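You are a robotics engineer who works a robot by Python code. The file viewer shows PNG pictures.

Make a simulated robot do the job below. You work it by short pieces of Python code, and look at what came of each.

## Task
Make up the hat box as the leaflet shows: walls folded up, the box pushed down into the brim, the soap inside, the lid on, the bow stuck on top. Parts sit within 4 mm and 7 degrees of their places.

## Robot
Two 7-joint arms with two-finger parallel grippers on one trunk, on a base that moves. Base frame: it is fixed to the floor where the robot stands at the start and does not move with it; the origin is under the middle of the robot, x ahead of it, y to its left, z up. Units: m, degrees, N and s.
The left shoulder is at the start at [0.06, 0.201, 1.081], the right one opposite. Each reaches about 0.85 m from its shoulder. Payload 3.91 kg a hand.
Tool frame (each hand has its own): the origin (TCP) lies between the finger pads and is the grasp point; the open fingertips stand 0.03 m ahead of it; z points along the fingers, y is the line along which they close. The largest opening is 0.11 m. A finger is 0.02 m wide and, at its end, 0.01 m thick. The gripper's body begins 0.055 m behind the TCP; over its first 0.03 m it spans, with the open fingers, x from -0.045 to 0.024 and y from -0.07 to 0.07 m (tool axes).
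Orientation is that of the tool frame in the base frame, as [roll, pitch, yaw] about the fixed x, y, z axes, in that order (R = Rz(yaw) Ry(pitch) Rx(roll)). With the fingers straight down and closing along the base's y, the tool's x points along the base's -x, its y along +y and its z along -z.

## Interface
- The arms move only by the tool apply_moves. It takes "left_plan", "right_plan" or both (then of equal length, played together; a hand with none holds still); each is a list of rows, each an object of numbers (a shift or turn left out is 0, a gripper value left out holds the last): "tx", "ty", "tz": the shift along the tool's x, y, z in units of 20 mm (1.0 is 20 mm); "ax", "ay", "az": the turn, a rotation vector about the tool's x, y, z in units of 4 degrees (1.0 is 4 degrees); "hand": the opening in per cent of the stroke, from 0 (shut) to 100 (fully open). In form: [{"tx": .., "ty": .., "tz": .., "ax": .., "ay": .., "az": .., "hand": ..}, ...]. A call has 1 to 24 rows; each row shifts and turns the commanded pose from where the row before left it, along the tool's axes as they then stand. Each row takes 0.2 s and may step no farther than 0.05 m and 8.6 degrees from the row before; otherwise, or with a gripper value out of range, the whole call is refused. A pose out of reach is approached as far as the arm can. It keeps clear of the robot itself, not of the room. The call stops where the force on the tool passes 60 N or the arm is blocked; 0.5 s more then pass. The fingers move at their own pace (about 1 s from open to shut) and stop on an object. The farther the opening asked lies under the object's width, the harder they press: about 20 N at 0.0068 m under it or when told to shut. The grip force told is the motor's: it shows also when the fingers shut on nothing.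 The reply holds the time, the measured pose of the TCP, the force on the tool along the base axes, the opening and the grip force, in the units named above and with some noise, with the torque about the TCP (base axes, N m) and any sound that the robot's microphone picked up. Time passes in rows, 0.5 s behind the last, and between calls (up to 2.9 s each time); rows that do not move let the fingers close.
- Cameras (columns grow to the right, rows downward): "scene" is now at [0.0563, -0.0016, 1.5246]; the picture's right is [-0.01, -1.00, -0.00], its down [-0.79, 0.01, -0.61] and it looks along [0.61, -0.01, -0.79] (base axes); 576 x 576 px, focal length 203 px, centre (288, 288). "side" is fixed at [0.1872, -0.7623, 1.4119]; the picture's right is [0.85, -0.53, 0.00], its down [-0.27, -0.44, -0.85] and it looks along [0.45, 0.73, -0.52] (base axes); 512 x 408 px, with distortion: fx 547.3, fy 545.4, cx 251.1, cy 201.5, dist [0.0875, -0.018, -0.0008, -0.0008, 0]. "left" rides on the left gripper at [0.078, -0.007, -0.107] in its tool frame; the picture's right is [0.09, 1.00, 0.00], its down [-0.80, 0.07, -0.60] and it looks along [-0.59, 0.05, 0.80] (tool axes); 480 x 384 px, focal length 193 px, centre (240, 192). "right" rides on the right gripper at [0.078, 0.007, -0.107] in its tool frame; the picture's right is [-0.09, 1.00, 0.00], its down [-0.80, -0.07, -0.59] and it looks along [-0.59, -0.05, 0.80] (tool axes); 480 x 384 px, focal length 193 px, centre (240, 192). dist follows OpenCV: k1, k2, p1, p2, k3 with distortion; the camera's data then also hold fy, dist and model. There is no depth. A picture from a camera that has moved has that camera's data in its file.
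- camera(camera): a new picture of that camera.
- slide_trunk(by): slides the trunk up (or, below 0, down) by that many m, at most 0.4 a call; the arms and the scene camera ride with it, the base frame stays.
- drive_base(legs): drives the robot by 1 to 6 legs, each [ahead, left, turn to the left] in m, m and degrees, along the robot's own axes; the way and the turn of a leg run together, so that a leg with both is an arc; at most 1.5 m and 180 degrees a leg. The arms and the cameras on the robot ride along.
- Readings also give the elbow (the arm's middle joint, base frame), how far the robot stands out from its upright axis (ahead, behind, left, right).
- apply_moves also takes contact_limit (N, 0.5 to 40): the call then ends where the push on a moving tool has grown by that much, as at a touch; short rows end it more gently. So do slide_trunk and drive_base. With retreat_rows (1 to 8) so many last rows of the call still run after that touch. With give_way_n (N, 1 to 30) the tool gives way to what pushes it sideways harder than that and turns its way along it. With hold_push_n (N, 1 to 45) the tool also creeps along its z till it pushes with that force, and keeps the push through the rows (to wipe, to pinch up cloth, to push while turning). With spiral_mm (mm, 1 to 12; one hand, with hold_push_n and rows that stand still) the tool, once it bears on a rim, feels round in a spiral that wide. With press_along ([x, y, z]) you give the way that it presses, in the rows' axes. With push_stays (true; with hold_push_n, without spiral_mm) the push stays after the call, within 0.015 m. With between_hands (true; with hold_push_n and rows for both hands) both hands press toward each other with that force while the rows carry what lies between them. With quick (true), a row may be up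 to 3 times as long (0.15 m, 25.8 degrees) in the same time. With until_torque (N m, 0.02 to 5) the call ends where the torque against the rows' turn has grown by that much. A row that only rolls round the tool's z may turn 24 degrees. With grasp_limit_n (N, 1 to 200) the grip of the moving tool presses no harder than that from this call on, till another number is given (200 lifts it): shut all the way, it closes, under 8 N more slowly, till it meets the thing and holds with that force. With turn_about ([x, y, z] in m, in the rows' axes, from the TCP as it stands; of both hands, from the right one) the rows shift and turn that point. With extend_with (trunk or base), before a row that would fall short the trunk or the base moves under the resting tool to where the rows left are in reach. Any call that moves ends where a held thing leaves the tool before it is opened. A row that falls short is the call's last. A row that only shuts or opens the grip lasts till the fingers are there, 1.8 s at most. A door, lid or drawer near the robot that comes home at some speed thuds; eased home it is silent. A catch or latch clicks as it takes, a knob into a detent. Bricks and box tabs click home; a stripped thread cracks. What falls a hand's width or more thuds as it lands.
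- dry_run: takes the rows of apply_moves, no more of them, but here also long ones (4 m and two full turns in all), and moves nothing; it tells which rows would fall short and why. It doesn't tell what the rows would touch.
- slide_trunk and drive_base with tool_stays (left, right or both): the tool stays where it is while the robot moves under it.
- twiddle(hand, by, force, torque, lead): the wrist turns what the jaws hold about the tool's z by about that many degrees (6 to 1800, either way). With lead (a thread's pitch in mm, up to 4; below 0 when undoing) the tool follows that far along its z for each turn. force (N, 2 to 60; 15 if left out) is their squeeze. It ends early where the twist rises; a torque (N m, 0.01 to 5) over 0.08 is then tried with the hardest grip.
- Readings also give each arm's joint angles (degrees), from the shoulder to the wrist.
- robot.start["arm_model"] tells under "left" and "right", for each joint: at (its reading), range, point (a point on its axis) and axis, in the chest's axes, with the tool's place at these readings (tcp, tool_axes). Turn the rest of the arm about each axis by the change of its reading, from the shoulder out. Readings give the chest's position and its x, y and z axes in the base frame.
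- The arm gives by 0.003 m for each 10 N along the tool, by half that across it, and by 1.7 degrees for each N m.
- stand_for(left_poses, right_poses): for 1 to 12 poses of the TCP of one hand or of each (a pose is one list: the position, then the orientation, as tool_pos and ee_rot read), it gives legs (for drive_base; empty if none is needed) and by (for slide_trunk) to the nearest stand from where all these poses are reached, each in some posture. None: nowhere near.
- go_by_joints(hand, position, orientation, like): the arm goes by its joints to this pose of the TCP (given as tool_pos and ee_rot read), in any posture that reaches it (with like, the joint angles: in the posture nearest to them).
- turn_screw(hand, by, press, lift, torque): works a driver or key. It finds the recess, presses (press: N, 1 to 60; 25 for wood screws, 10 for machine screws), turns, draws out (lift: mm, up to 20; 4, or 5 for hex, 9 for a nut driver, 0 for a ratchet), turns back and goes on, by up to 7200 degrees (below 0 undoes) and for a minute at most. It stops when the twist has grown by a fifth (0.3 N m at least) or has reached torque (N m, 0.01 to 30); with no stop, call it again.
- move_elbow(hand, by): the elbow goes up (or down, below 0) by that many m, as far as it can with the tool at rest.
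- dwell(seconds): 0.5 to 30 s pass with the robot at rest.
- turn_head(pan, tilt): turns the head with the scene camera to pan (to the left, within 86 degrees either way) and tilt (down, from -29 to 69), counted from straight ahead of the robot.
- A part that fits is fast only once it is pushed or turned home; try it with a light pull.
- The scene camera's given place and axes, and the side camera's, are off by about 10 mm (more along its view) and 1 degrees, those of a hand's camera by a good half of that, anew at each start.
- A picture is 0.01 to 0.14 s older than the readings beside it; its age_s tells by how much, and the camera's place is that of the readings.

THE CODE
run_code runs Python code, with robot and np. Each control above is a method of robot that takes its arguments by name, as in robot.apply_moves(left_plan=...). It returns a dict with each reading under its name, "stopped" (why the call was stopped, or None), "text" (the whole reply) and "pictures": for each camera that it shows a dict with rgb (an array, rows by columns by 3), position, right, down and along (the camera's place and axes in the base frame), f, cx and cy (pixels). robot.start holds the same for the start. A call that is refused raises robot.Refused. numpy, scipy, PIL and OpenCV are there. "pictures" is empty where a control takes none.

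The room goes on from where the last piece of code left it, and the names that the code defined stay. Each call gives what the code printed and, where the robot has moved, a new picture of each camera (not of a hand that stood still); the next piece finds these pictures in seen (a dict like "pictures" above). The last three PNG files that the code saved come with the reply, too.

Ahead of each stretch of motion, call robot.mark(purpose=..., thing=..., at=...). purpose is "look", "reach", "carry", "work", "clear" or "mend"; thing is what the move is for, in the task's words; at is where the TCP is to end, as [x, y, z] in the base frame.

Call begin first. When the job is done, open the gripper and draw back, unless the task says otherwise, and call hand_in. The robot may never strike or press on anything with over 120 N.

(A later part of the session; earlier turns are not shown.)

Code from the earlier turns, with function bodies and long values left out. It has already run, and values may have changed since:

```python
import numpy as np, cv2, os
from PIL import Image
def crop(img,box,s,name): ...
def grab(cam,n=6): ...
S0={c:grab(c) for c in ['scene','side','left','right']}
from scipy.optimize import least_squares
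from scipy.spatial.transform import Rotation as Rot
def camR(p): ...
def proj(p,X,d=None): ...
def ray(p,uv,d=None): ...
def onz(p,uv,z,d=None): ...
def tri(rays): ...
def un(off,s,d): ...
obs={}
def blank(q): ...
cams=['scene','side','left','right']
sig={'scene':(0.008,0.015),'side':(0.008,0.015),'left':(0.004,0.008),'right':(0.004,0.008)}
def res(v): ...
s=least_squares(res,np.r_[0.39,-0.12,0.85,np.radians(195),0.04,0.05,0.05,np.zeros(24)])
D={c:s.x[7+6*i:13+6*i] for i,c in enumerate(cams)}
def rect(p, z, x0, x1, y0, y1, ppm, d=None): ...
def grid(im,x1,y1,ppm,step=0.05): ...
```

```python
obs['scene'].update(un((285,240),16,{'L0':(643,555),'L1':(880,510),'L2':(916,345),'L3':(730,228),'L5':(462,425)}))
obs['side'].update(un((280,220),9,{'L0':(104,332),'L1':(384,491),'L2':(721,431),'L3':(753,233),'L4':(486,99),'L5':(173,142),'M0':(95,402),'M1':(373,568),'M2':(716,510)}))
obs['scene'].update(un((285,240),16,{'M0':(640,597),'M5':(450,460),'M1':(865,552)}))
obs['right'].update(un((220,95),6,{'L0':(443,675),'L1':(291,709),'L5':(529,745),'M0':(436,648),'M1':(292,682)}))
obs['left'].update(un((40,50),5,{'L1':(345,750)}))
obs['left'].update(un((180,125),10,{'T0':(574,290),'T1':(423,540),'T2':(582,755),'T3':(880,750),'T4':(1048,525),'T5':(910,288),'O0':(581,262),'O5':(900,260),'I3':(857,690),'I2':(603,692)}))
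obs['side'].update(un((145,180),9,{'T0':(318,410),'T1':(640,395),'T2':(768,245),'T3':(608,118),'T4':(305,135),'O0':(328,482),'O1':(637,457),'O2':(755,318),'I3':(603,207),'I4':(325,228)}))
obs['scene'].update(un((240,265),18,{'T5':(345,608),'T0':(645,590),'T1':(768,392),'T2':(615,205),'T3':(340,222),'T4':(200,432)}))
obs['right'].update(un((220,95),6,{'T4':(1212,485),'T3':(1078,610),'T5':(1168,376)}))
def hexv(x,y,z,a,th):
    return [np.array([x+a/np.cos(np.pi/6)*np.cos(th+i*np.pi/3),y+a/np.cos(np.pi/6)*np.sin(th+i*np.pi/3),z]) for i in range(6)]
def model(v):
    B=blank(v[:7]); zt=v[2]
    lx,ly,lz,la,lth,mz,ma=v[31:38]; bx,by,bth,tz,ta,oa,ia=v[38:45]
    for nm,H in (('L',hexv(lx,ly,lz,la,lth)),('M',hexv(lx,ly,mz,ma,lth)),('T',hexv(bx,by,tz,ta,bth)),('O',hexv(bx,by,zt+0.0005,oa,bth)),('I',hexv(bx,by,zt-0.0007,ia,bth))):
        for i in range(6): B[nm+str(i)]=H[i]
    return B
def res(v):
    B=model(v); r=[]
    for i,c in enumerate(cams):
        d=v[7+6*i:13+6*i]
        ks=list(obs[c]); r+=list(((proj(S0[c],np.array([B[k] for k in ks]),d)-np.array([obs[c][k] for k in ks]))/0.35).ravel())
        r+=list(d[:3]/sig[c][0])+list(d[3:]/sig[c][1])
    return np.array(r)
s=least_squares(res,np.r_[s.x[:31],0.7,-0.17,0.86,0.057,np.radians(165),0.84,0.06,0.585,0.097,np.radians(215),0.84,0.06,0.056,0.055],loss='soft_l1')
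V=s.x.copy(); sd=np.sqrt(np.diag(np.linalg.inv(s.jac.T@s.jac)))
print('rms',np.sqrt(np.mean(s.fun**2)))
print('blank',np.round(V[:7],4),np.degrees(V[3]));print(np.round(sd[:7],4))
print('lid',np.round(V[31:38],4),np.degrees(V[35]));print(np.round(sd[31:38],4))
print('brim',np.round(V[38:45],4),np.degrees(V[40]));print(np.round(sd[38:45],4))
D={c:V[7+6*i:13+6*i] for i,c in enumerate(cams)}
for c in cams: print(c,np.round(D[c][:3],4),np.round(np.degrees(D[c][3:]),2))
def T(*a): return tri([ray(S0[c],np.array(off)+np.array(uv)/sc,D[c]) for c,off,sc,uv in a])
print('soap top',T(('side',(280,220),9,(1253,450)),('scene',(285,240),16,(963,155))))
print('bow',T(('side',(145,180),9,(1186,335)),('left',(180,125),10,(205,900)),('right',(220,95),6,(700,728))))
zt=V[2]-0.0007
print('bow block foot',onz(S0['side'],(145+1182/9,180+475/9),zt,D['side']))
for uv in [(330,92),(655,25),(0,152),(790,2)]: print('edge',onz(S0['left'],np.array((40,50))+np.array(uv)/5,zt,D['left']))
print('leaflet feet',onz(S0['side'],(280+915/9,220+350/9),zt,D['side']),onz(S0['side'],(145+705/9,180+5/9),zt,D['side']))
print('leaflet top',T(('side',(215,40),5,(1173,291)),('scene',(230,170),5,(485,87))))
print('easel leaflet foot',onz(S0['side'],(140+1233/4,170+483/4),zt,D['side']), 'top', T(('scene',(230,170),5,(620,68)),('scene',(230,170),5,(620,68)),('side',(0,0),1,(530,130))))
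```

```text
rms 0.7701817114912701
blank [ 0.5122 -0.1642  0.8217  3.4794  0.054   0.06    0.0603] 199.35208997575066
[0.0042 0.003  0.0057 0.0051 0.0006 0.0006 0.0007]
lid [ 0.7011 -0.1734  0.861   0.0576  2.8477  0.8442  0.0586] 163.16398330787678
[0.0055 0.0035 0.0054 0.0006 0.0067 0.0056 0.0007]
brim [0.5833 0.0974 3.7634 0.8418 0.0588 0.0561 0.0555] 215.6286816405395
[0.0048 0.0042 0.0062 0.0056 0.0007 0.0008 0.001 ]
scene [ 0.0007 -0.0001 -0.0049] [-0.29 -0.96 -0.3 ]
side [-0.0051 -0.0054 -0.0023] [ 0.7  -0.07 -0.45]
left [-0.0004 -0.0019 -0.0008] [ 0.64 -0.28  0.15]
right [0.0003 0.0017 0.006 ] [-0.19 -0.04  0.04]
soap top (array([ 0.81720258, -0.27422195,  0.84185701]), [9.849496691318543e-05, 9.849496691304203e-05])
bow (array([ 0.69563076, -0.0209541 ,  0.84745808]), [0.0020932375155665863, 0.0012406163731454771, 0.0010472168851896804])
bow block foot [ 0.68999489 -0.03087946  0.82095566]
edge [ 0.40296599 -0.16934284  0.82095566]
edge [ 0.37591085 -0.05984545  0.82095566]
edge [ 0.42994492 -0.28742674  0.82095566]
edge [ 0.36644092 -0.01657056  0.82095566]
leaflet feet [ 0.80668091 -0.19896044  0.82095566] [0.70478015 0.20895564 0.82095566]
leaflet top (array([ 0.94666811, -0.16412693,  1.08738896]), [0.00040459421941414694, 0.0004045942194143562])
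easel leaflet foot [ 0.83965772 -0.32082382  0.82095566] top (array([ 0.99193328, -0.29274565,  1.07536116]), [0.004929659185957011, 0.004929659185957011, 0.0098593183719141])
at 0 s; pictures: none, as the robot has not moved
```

```python
print(S0['side']['reply'].keys())
from scipy.spatial.transform import Slerp
from scipy.interpolate import CubicSpline, PchipInterpolator
last=robot.start
def RE(e): return Rot.from_euler('xyz',e,degrees=True).as_matrix()
def ER(R): return Rot.from_matrix(R).as_euler('xyz',degrees=True)
def pose(h,r=None):
    r=r or last; return np.array(r[h+'_tool_pos'],float),RE(r[h+'_ee_rot'])
def u(a): a=np.radians(a); return np.array([np.cos(a),np.sin(a),0.])
Z=np.array([0,0,1.])
def Rv(axis,deg): return Rot.from_rotvec(np.array(axis,float)/np.linalg.norm(axis)*np.radians(deg)).as_matrix()
def Rdown(xdir):  # fingers down, tool x (camera side) toward azimuth xdir
    x=u(xdir); z=-Z; return np.c_[x,np.cross(z,x),z]
def Rflap(az,al): # wall's outward normal azimuth az, wall raised by al; tool z toward hinge, tool y to wall's inner face
    al=np.radians(al); n=u(az); z=-(n*np.cos(al)+Z*np.sin(al)); y=-n*np.sin(al)+Z*np.cos(al); return np.c_[np.cross(y,z),y,z]
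def rows_from(start,poses,hands=None):
    p,R=start; out=[]
    for i,(q,Q) in enumerate(poses):
        t=R.T@(q-p)/0.02; a=np.degrees(Rot.from_matrix(R.T@Q).as_rotvec())/4
        row=dict(tx=t[0],ty=t[1],tz=t[2],ax=a[0],ay=a[1],az=a[2]); row={k:float(v) for k,v in row.items()}
        if hands is not None and hands[i] is not None: row['hand']=float(hands[i])
        out.append(row); p,R=q,Q
    return out
def path(keys,n,ease=0.25,end_ease=None):
    # smooth path through key poses, n rows, eased at both ends
    P=np.array([k[0] for k in keys]); Rs=Rot.from_matrix([k[1] for k in keys])
    seg=[max(np.linalg.norm(P[i+1]-P[i])/0.05,np.degrees((Rs[i].inv()*Rs[i+1]).magnitude())/8.6,1e-6) for i in range(len(keys)-1)]
    sk=np.r_[0,np.cumsum(seg)]; sk/=sk[-1]
    f=PchipInterpolator(sk,P) if len(keys)>2 else (lambda s:P[0]+np.outer(s,P[1]-P[0]))
    e2=ease if end_ease is None else end_ease
    tt=(np.arange(n)+0.5)/n; w=np.minimum(1,np.minimum(tt/max(ease,1e-6),(1-tt)/max(e2,1e-6))); ss=np.clip(np.cumsum(w)/w.sum(),0,1)
    return list(zip(f(ss),Slerp(sk,Rs)(ss).as_matrix()))
def chk(rows):
    return round(max(np.linalg.norm([r['tx'],r['ty'],r['tz']]) for r in rows)*0.02,4),round(max(np.linalg.norm([r['ax'],r['ay'],r['az']]) for r in rows)*4,2)
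def show(r):
    for h in ('left','right'):
        print(h,r[h+'_tool_pos'],r[h+'_ee_rot'],'F',r[h+'_wrist_force'],'open',r[h+'_opening'],'grip',r[h+'_grasp_force'])
    print('t',r['t'],'stopped',r['stopped'])
LOG=[]
def go(**kw):
    global last
    r=robot.apply_moves(**kw); last=r; LOG.append(r); show(r); return r
ZT=0.821; AZ=199.35
C0=np.array([0.5122,-0.1642,ZT]); C1=C0+0.028*u(AZ); H1=C1+0.054*u(AZ)
def flap_pose(H,az,al,s=0.035):
    R=Rflap(az,al); return H-R[:,2]*(s+0.03),R
pr=flap_pose(H1,AZ,25,0.085)
print(pr[0],ER(pr[1]))
kR=[pose('right'),pr]
rr=rows_from(pose('right'),path(kR,18)+[flap_pose(H1,AZ,25),flap_pose(H1,AZ,45),flap_pose(H1,AZ,70),flap_pose(H1,AZ,100)])
print(robot.dry_run(right_plan=rr)['text'])
pl=(C0-0.02*u(AZ)+Z*0.03,Rdown(180))
rl=rows_from(pose('left'),path([pose('left'),(pl[0]+Z*0.08,pl[1]),pl],18))
print(robot.dry_run(left_plan=rl,right_plan=rr[:18])['text'])
```

```text
dict_keys(['stopped', 'text', 'taken', 'pictures'])
[ 0.33649407 -0.22590353  0.8696011 ] [115.     0.   109.35]
every row is in reach
every row is in reach
at 0 s; pictures: scene, side
```

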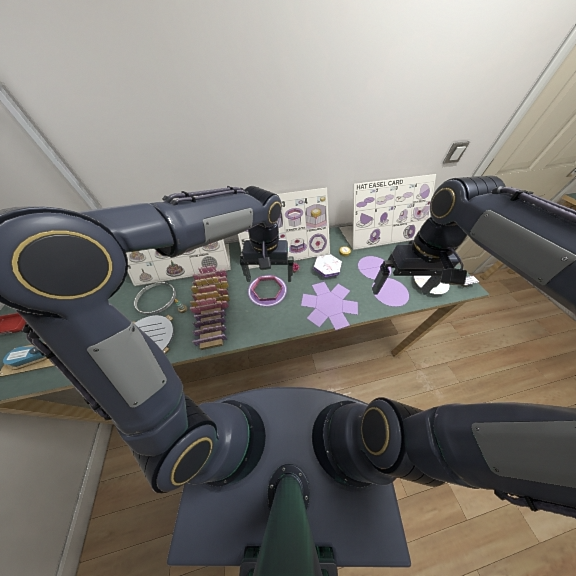

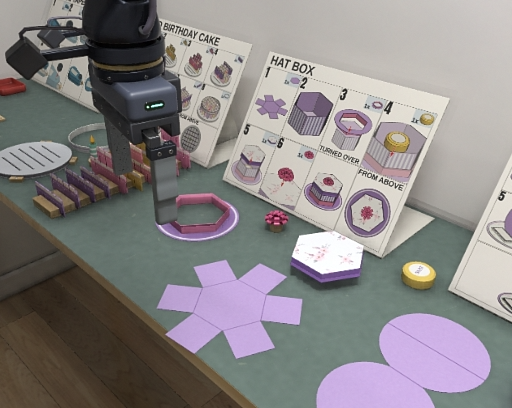

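```python
n=20
pl=(C0-0.02*u(AZ)+Z*0.06,Rdown(180))
kl=[pose('left'),(pl[0]+np.array([-0.01,0.03,0.07]),pl[1]),pl]
pr=flap_pose(H1,AZ,25,0.095)
rl=rows_from(pose('left'),path(kl,n),[None]*6+[0]*(n-6))
rr=rows_from(pose('right'),path([pose('right'),pr],n),[None]*6+[68]*(n-6))
print(chk(rl),chk(rr))
robot.mark(purpose='reach',thing='hat box blank',at=[float(v) for v in pl[0]])
r=go(left_plan=rl,right_plan=rr); print(r['text']); print(pl[0],pr[0])
```

```text
(np.float64(0.0232), np.float64(0.01)) (np.float64(0.019), np.float64(6.2))
left [0.529, -0.1566, 0.8815] [-180.0, 0.1, 180.0] F [0.7, -0.7, 0.2] open 0.0 grip 16.0
right [0.3277, -0.2292, 0.8742] [114.8, -0.2, 109.3] F [0.1, 0.1, -0.1] open 0.0749 grip 0.1
t 5.2 stopped None
t: 5.2
left_tool_pos: [0.529, -0.1566, 0.8815]
left_ee_rot: [-180.0, 0.1, 180.0]
left_wrist_force: [0.7, -0.7, 0.2]
left_wrist_torque: [0.01, -0.01, 0.01]
left_opening: 0.0
left_grasp_force: 16.0
left_joint angles: [-36.9, 77.3, -2.4, 50.5, -15.3, 64.8, 44.2]
left_elbow: [0.325, 0.0404, 1.219]
right_tool_pos: [0.3277, -0.2292, 0.8742]
right_ee_rot: [114.8, -0.2, 109.3]
right_wrist_force: [0.1, 0.1, -0.1]
right_wrist_torque: [0.01, 0.0, 0.01]
right_opening: 0.0749
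right_grasp_force: 0.1
right_joint angles: [37.4, 53.8, -15.6, 149.2, 125.3, 83.0, -123.3]
right_elbow: [0.2753, -0.4258, 1.2131]
left joints allow a turn about the tool's z of: [230.0, -140.0]
right joints allow a turn about the tool's z of: [280.0, 0.0]
trunk travel left (down, up): [-0.525, 0.065]
robot x, y, heading: [0.0013, -0.001, -0.3]
stands out: [0.582, 0.287, 0.297, 0.508]
chest position: [0.0023, -0.0008, 1.0804]
chest axes: [[1.0, 0.0, -0.002], [0.0, 1.0, 0.0014], [0.002, -0.0014, 1.0]]
head pan, tilt: [-0.5, 52.2]
[ 0.53107024 -0.15757324  0.881     ] [ 0.32794295 -0.22890647  0.87382728]
at 5 s; pictures: scene, right, left, side
```

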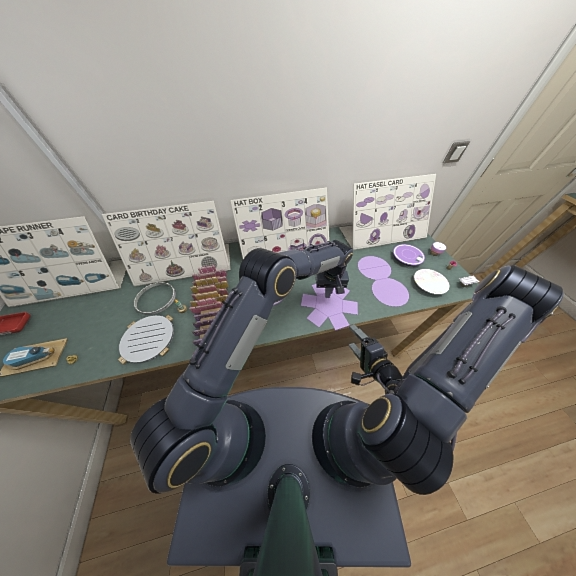

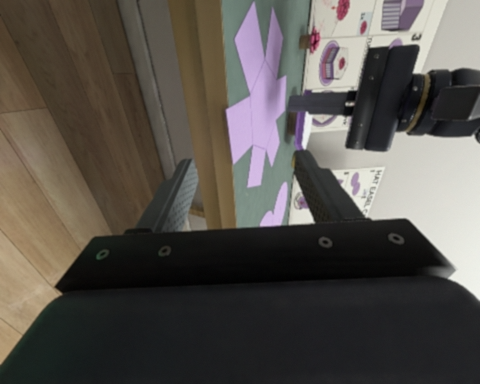

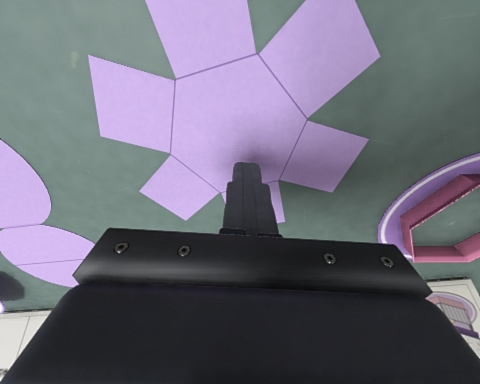

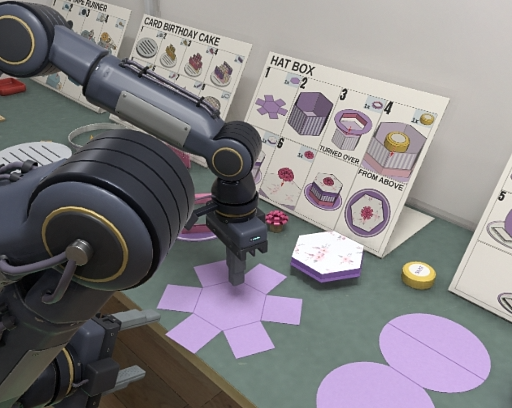

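```python
S1={c:grab(c,4) for c in ['left','right','side']}; r1=last
crop(S1['left']['rgb'],(80,0,400,240),4,'a.png')
crop(S1['right']['rgb'],(170,0,350,200),6,'b.png')
crop(S1['side']['rgb'],(100,230,310,400),6,'c.png')
for c in ('left','right'): print(S1[c]['position'],S1[c]['along'])
```

```text
[ 0.4539 -0.1649  0.9876] [ 0.5947  0.0544 -0.8021]
[ 0.2132 -0.1866  0.9237] [ 0.8624 -0.3272 -0.3865]
at 5 s; pictures: a.png, b.png, c.png
```

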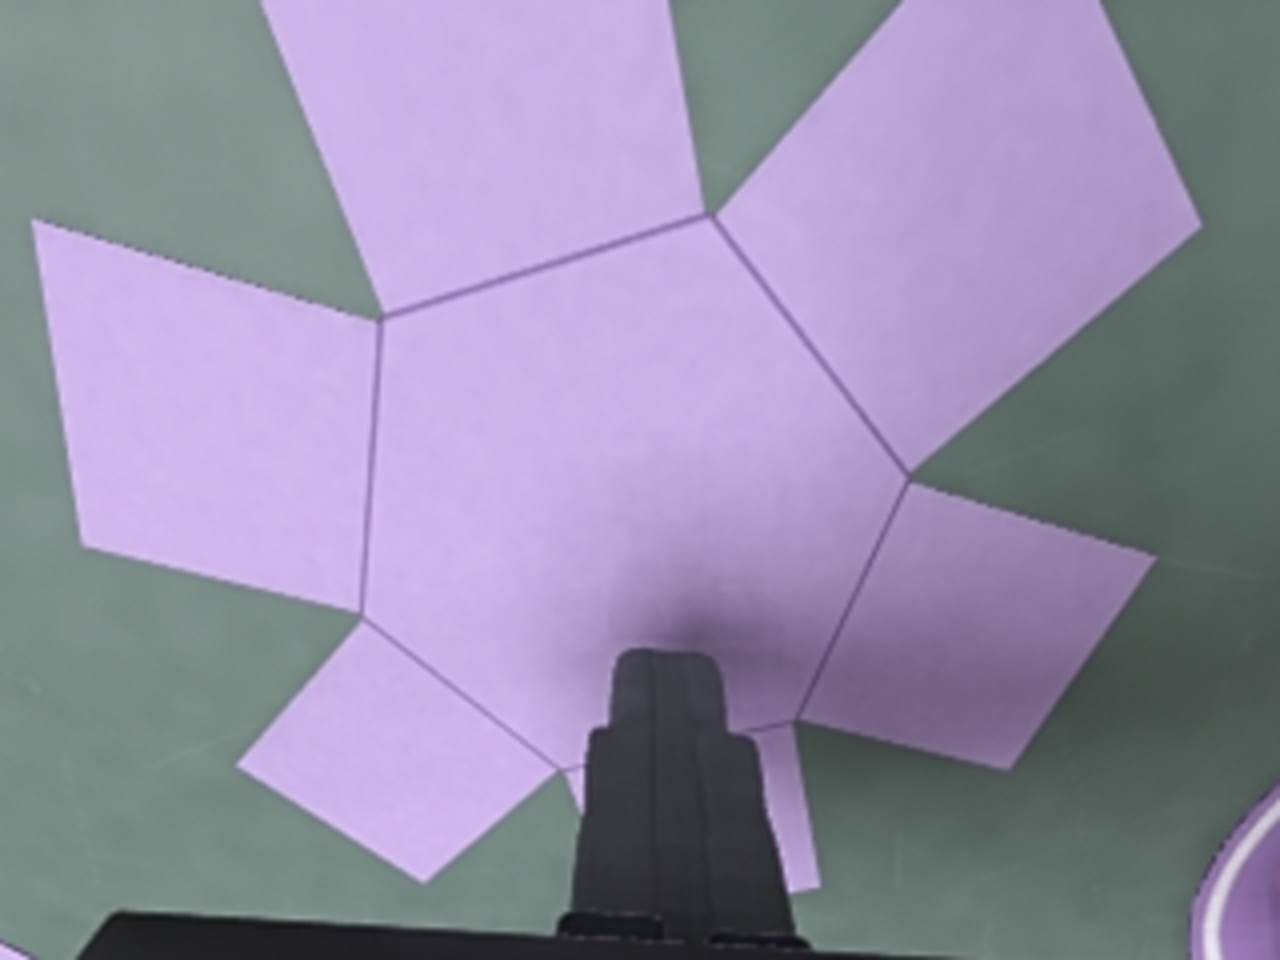

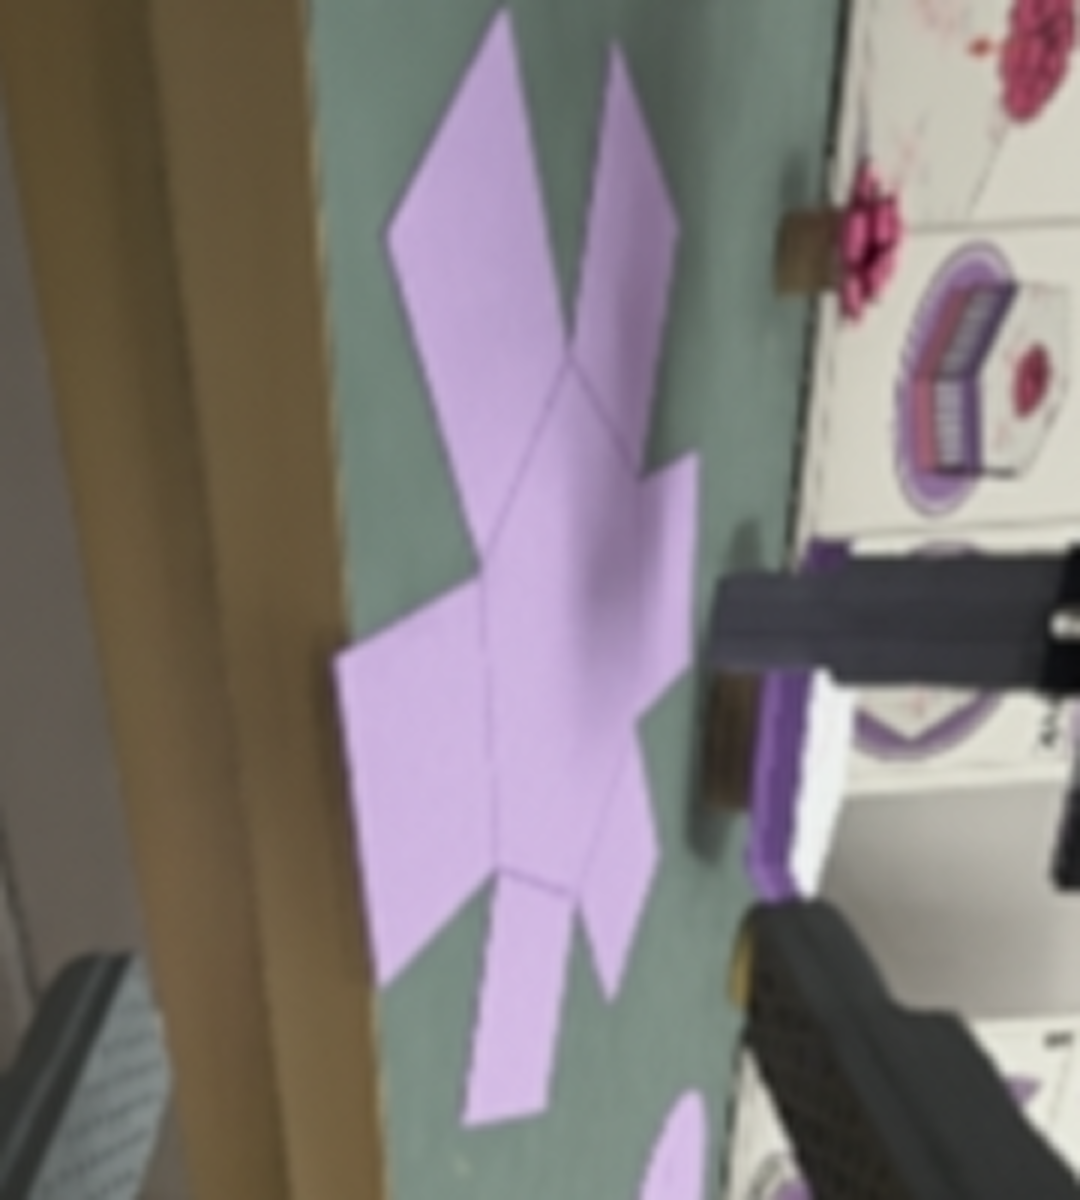

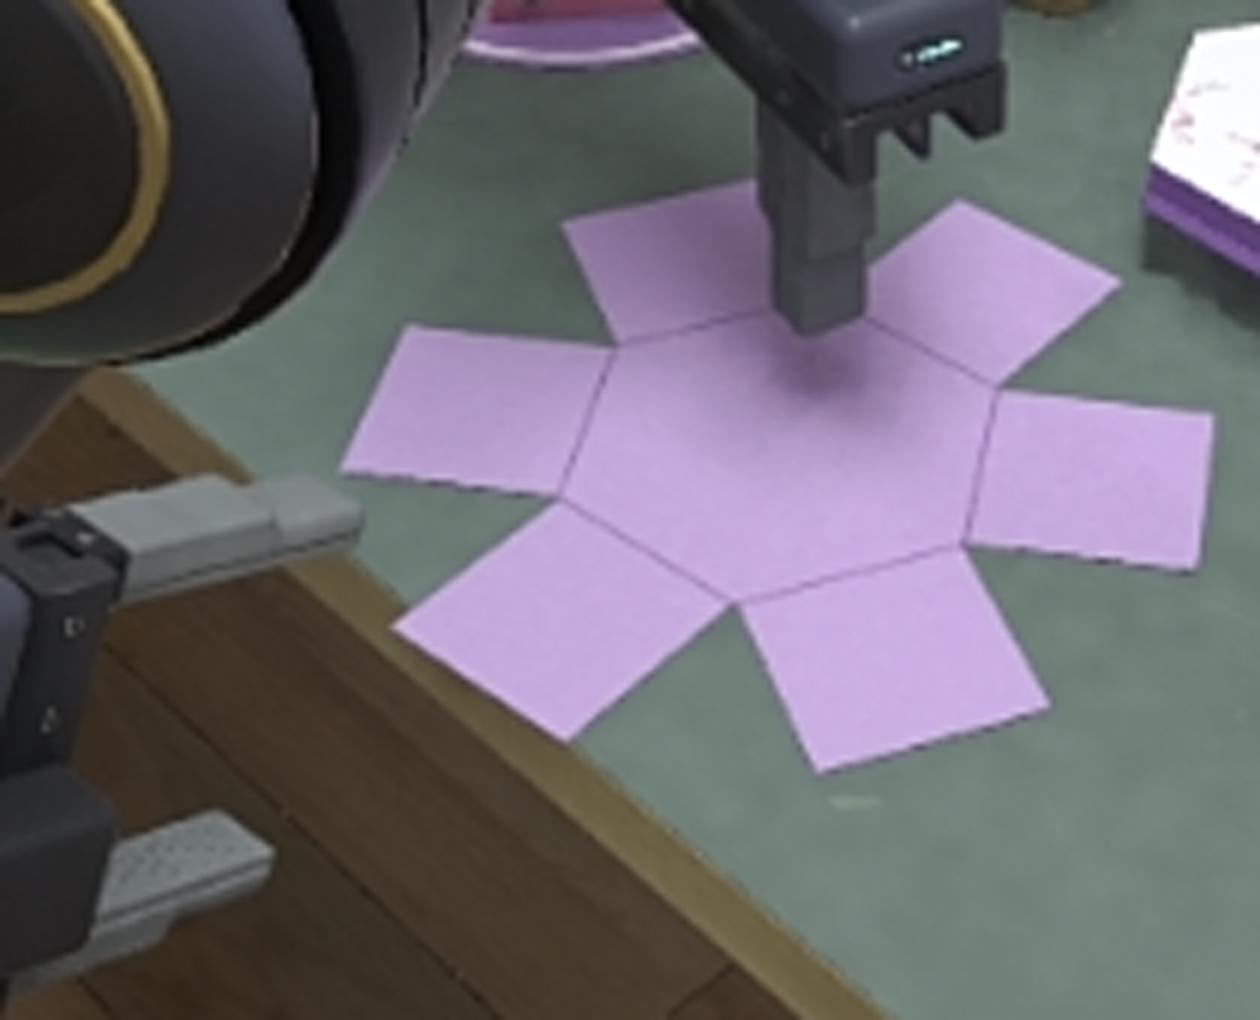

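```python
views=[(c,S0[c],obs[c]) for c in cams]
views.append(('left',S1['left'],un((80,0),4,{'V0':(711,213),'V1':(381,318),'V2':(362,616),'V3':(562,771),'V4':(797,720),'V5':(910,477),'1a':(32,218),'1b':(82,546),'2a':(235,766),'2b':(424,885),'3b':(821,887),'4a':(1011,770),'4b':(1158,556),'5a':(1204,226)})))
views.append(('right',S1['right'],un((170,0),6,{'V0':(483,562),'V1':(498,868),'V2':(577,895),'V3':(636,722),'V4':(641,480),'V5':(570,357),'0a':(334,659),'0b':(381,992),'1a':(462,1129),'1b':(547,1111),'2a':(612,1008),'2b':(659,853),'3b':(700,449),'4a':(681,230),'4b':(614,30),'5a':(507,0),'5b':(385,234)})))
def tp(h,v,r=None):
    p,R=pose(h,r); return p+R@np.array(v)
fixed=[('right',S1['right'],tp('left',[0,0,0.03],r1),np.array([170+708/6,620/6]),0.7),
       ('side',S1['side'],tp('left',[0,-0.01,0.03],r1),np.array([100+836/6,230+326/6]),1.0),
       ('left',S1['left'],tp('left',[0.009,0,0.03],r1),np.array([80+668/4,650/4]),1.5),
       ('side',S1['side'],tp('right',[0,-0.0375,0.03],r1),np.array([100+250/6,230+832/6]),1.0)]
def res(v):
    B=model(v); r=[]
    Dd={c:v[7+6*i:13+6*i] for i,c in enumerate(cams)}
    for c,p,o in views:
        ks=list(o); r+=list(((proj(p,np.array([B[k] for k in ks]),Dd[c])-np.array([o[k] for k in ks]))/0.45).ravel())
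    for c,p,X,uv,sg in fixed: r+=list((proj(p,X,Dd[c])[0]-uv)/sg)
    for c in cams: r+=list(Dd[c][:3]/sig[c][0])+list(Dd[c][3:]/sig[c][1])
    return np.array(r)
def BA():
    global V,D
    s=least_squares(res,V,loss='soft_l1'); V=s.x.copy(); sd=np.sqrt(np.diag(np.linalg.inv(s.jac.T@s.jac)))
    print('rms',np.sqrt(np.mean(s.fun**2)))
    print('blank',np.round(V[:7],4),np.degrees(V[3]));print(np.round(sd[:7],4))
    print('lid',np.round(V[31:38],4),np.degrees(V[35]))
    print('brim',np.round(V[38:45],4),np.degrees(V[40]))
    D={c:V[7+6*i:13+6*i] for i,c in enumerate(cams)}
    for c in cams: print(c,np.round(D[c][:3],4),np.round(np.degrees(D[c][3:]),2))
    for c,p,X,uv,sg in fixed: print(c,np.round(proj(p,X,D[c])[0]-uv,2))
BA()
zt=V[2]-0.0005
for uv in [(330,92),(655,25),(0,152),(790,2)]: print('edge',onz(S0['left'],np.array((40,50))+np.array(uv)/5,zt,D['left']))
for uv in [(310,0),(352,630),(388,1190)]: print('edge r',onz(S1['right'],np.array((170,0))+np.array(uv)/6,zt,D['right']))
```

```text
rms 0.6902600522473208
blank [ 0.5105 -0.1678  0.8216  3.4802  0.0539  0.0601  0.0606] 199.40113632275228
[0.0009 0.0005 0.0009 0.0023 0.0002 0.0002 0.0003]
lid [ 0.6994 -0.1769  0.861   0.0576  2.8487  0.8443  0.0586] 163.21811496500348
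brim [0.5815 0.094  3.7646 0.8413 0.0588 0.0562 0.0555] 215.6930496822436
scene [ 0.0014  0.0006 -0.006 ] [-0.34 -0.78 -0.38]
side [-0.0038 -0.0035 -0.0056] [ 0.68 -0.12 -0.46]
left [-0.0031 -0.0052 -0.0026] [ 0.41 -0.34  0.08]
right [-0.0012  0.0014  0.0048] [-0.13 -0.26 -0.11]
right [1.73 0.13]
side [0.73 0.47]
left [0.77 2.01]
side [ 0.96 -1.1 ]
edge [ 0.40100823 -0.17259772  0.82111625]
edge [ 0.3739415  -0.06312752  0.82111625]
edge [ 0.42803652 -0.290799    0.82111625]
edge [ 0.36447432 -0.01990185  0.82111625]
edge r [ 0.38166424 -0.09865938  0.82111625]
edge r [ 0.39816232 -0.17219919  0.82111625]
edge r [ 0.42128588 -0.27792031  0.82111625]
at 5 s; pictures: none, as the robot has not moved
```

```python
ZT=0.8212; AZ=199.4
p,R=pose('left')
tgt=np.array([0.529,-0.159,0.8545])
robot.mark(purpose='reach',thing='hat box blank',at=[0.529,-0.159,0.852])
go(left_plan=rows_from((p,R),path([(p,R),(tgt,Rdown(180))],4)))
p,R=pose('left')
end=p+0.028*u(AZ)
robot.mark(purpose='work',thing='hat box blank',at=[float(end[0]),float(end[1]),0.851])
rows=[{}]*3+rows_from((p,R),path([(p,R),(end,R)],7))
rows=[dict(tx=0.)if not x else x for x in rows]
r=go(left_plan=rows,hold_push_n=4); print(r['text'])
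```

```text
left [0.5314, -0.1599, 0.8548] [-180.0, 0.1, -179.9] F [0.6, 0.8, -0.1] open 0.0 grip 15.8
right [0.3278, -0.2291, 0.8741] [114.8, -0.2, 109.3] F [-0.7, -0.5, -0.3] open 0.0749 grip 0.0
t 6.4 stopped None
left [0.5048, -0.169, 0.8508] [-180.0, 0.1, -179.9] F [1.4, 0.6, 3.7] open 0.0 grip 16.2
right [0.3277, -0.2292, 0.8741] [114.8, -0.2, 109.2] F [0.2, 0.0, -0.1] open 0.0749 grip 0.0
t 8.7 stopped None
t: 8.7
left_tool_pos: [0.5048, -0.169, 0.8508]
left_ee_rot: [-180.0, 0.1, -179.9]
left_wrist_force: [1.4, 0.6, 3.7]
left_wrist_torque: [0.0, -0.02, 0.03]
left_opening: 0.0
left_grasp_force: 16.2
left_joint angles: [-38.7, 78.5, -2.8, 55.4, -15.3, 59.3, 47.2]
left_elbow: [0.3177, 0.0287, 1.2146]
right_tool_pos: [0.3277, -0.2292, 0.8741]
right_ee_rot: [114.8, -0.2, 109.2]
right_wrist_force: [0.2, 0.0, -0.1]
right_wrist_torque: [0.03, 0.0, -0.03]
right_opening: 0.0749
right_grasp_force: 0.0
right_joint angles: [37.4, 53.8, -15.6, 149.2, 125.3, 83.0, -123.3]
right_elbow: [0.2753, -0.4258, 1.2131]
left joints allow a turn about the tool's z of: [240.0, -150.0]
trunk travel left (down, up): [-0.525, 0.065]
robot x, y, heading: [0.0013, -0.001, -0.3]
stands out: [0.558, 0.287, 0.297, 0.507]
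chest position: [0.0022, -0.0008, 1.0804]
chest axes: [[1.0, 0.0, -0.0019], [0.0, 1.0, 0.0014], [0.0019, -0.0014, 1.0]]
head pan, tilt: [-0.5, 52.2]
at 9 s; pictures: scene, left, side
```

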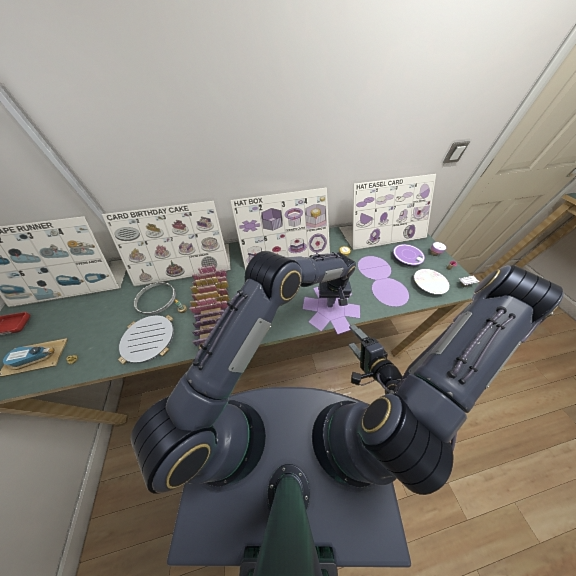

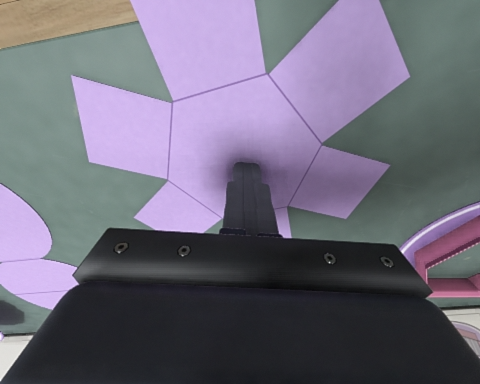

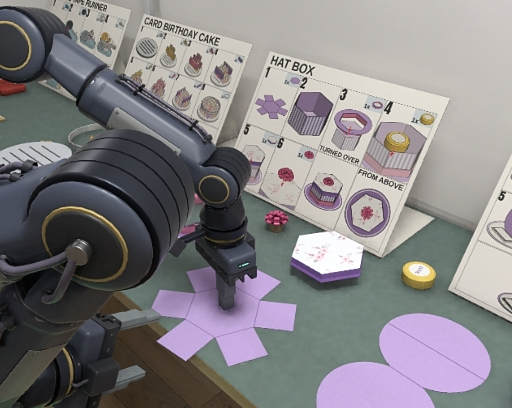

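```python
from scipy.ndimage import map_coordinates, gaussian_filter
def overlay(p,d,segs,box,s,name=None,col=(0,255,0)):
    x0,y0,x1,y1=box
    im=cv2.resize(p['rgb'][y0:y1,x0:x1],None,fx=s,fy=s,interpolation=cv2.INTER_CUBIC).copy()
    for a,b in segs:
        uv=(proj(p,np.array([a,b]),d)-[x0,y0])*s-0.5
        if np.all(np.abs(uv)<1e4): cv2.line(im,tuple(np.round(uv[0]*16).astype(int)),tuple(np.round(uv[1]*16).astype(int)),col,1,cv2.LINE_AA,4)
    if name: Image.fromarray(im).save(name)
    return im
def blank_segs(c,az,ang=(0,)*6,a=0.0539,h=0.0601,w=0.0606,R=np.eye(3),hinge=True):
    S=[]
    for i in range(6):
        n=u(az+60*i); e=np.cross(Z,n); t=np.radians(ang[i]); f=n*np.cos(t)+Z*np.sin(t)
        A=a*n-e*w/2; B=a*n+e*w/2; q=[c+R@x for x in (A,A+h*f,B+h*f,B)]
        S+=[(q[0],q[1]),(q[1],q[2]),(q[2],q[3])]
        if hinge: S.append((q[3],q[0]))
    return S
def edgefit(fn,x0,vs,chan,rng=(6,3,2),thr=6,npt=9,prior=None):
    # vs: list of (picture, offset); fn(x)-> 3D segments; chan(rgb)-> scalar picture, high inside; segments run anticlockwise
    x=np.array(x0,float); G=[gaussian_filter(chan(p['rgb'].astype(float)),0.6) for p,d in vs]
    ts=np.linspace(0.15,0.85,npt)
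    def pts(x): 
        S=np.array(fn(x)); return (S[:,None,0]*(1-ts)[None,:,None]+S[:,None,1]*ts[None,:,None]).reshape(-1,3),np.repeat(S[:,1]-S[:,0],npt,0)
    for rg in rng:
        X,Tn=pts(x); M=[]
        for (p,d),g in zip(vs,G):
            uv=proj(p,X,d); t=proj(p,X+Tn*0.01,d)-uv; t/=np.linalg.norm(t,axis=1)[:,None]; nn=np.c_[-t[:,1],t[:,0]]
            ks=np.arange(-rg,rg+0.01,0.25); Q=uv[:,None]+ks[None,:,None]*nn[:,None]-0.5
            prof=map_coordinates(g,[Q[...,1],Q[...,0]],order=3,mode='nearest'); gr=np.abs(np.gradient(prof,0.25,axis=1))
            j=gr.argmax(1); ok=(gr.max(1)>thr)&(j>0)&(j<len(ks)-1)&(uv[:,0]>3)&(uv[:,1]>3)&(uv[:,0]<g.shape[1]-3)&(uv[:,1]<g.shape[0]-3)
            lum=map_coordinates(p['rgb'].astype(float).mean(2),[Q[...,1],Q[...,0]],order=1,mode='nearest'); ok&=lum.min(1)>62
            M.append((ok,uv+ks[j][:,None]*nn,nn))
        def rs(x):
            X,_=pts(x); o=[((proj(p,X[ok],d)-q[ok])*nn[ok]).sum(1) for (p,d),(ok,q,nn) in zip(vs,M)]
            if prior is not None: o.append(prior(x))
            return np.concatenate(o)
        s=least_squares(rs,x,loss='cauchy',f_scale=0.4,x_scale='jac'); x=s.x
    return x,len(s.fun),float(np.median(np.abs(s.fun)))
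purple=lambda a:a[...,2]-a[...,1]+0.5*(a[...,0]-a[...,1])
S2={c:grab(c,3) for c in ['left','right','side']}
for c in S2:
    x,n,e=edgefit(lambda x:blank_segs(np.array([x[0],x[1],0.8216]),x[2],hinge=False),[0.4841,-0.1771,199.4],[(S2[c],D[c])],purple); print(c,x,n,e)
x,n,e=edgefit(lambda x:blank_segs(np.array([x[0],x[1],x[3]]),x[2],hinge=False),[0.4841,-0.1771,199.4,0.8216],[(S2[c],D[c]) for c in S2],purple); print(x,n,e)
Bx=x
Image.fromarray(overlay(S2['right'],D['right'],blank_segs(np.array([x[0],x[1],x[3]]),x[2]),(150,0,350,220),5)).save('a.png')
```

```text
left [ 4.84017231e-01 -1.75397743e-01  1.99578730e+02] 21 0.06474432409591592
right [ 4.93650271e-01 -1.74153727e-01  1.99503047e+02] 146 0.47736276506134756
side [ 4.93683261e-01 -1.74264834e-01  1.99372233e+02] 131 0.24454864399792042
[ 4.93026883e-01 -1.74266267e-01  1.99520446e+02  8.22041917e-01] 329 0.2617196441771354
at 9 s; pictures: a.png
```

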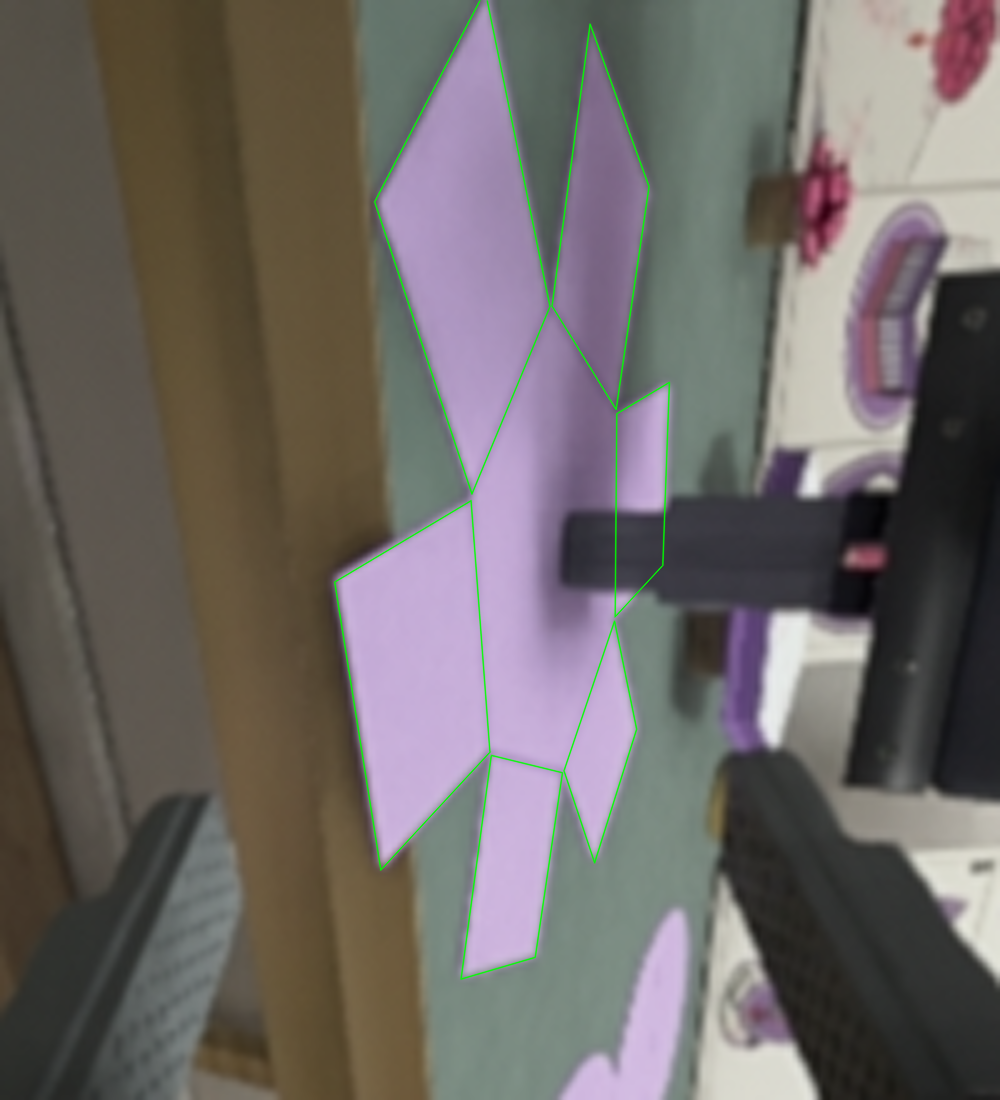

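```python
x,n,e=edgefit(lambda x:blank_segs(np.array([x[0],x[1],0.8216]),x[2],hinge=False),[0.4935,-0.1742,199.4],[(S2['left'],D['left'])],purple); print(x,n,e)
C1=np.array([(x[0]+0.4935)/2,(x[1]-0.1742)/2,0.8216]); AZ=199.5; H1=C1+0.0539*u(AZ); print(C1,H1)
cmd={'right':pr,'left':pose('left')}
g=flap_pose(H1,AZ,30,0.0375)
k=[cmd['right'],flap_pose(H1,AZ,29,0.066),g]
n=8
rr=rows_from(cmd['right'],path(k,n),[74]*n)
print(chk(rr),robot.dry_run(right_plan=rr)['text'])
robot.mark(purpose='reach',thing='near wall of the hat box',at=[float(v) for v in g[0]])
r=go(right_plan=rr); cmd['right']=g; print(g[0],ER(g[1]),r['right_joint angles'])
```

```text
[ 4.93531529e-01 -1.72096946e-01  1.99510840e+02] 113 0.22641647635120749
[ 0.49351576 -0.17314847  0.8216    ] [ 0.44270739 -0.19114066  0.8216    ]
(np.float64(0.0111), np.float64(1.18)) every row is in reach
left [0.5047, -0.169, 0.8508] [-180.0, 0.1, -179.9] F [0.7, -0.7, 2.7] open 0.0 grip 16.0
right [0.3876, -0.2101, 0.8559] [119.8, 0.1, 109.5] F [0.9, -0.1, 0.4] open 0.081 grip 0.1
t 10.7 stopped None
[ 0.38760366 -0.21065392  0.85535   ] [1.20000000e+02 1.27222187e-14 1.09500000e+02] [24.9, 51.8, -8.7, 142.4, 143.4, 70.9, -116.6]
at 11 s; pictures: scene, right, side
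```

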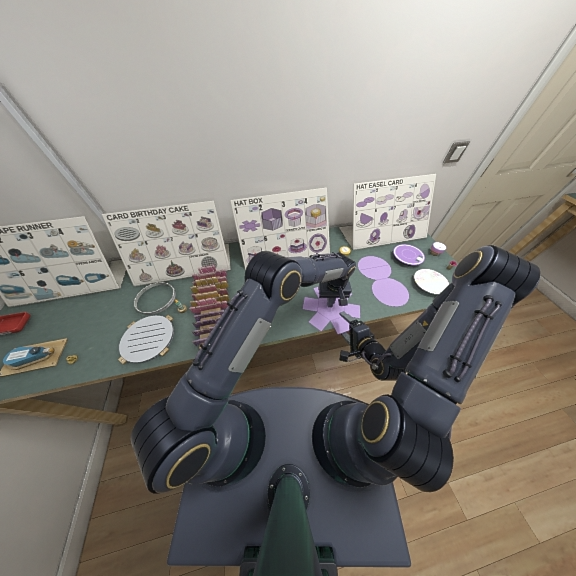

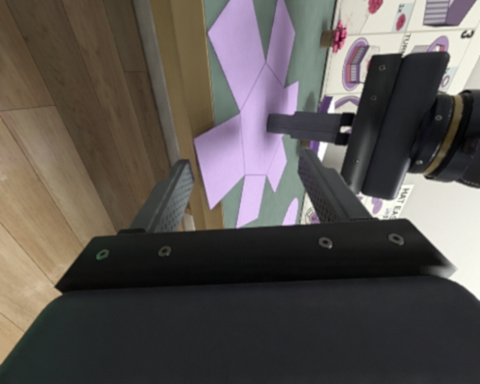

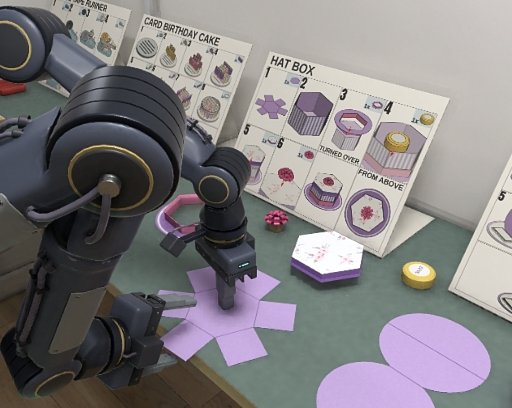

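```python
S3={c:grab(c,2) for c in ['right']}
robot.mark(purpose='work',thing='near wall of the hat box',at=[float(v) for v in g[0]])
r=go(right_plan=[dict(hand=h) for h in (58,44,30,18,8,0,0)])
S4={c:grab(c,2) for c in ['right','left','side']}
sg=blank_segs(C1,AZ,(30,0,0,0,0,0))
overlay(S4['right'],D['right'],sg,(150,0,370,240),4,'a.png'); overlay(S4['side'],D['side'],sg,(100,230,320,390),5,'b.png'); overlay(S4['left'],D['left'],sg,(50,0,430,240),3,'c.png');
```

```text
left [0.5047, -0.1689, 0.8509] [-180.0, 0.1, 180.0] F [0.6, -0.2, 2.4] open 0.0 grip 15.6
right [0.3872, -0.2126, 0.8558] [120.2, -0.2, 109.4] F [0.1, -0.8, -0.3] open 0.0002 grip 18.5
t 13.2 stopped None
at 13 s; pictures: scene, right, side, a.png, b.png, c.png
```

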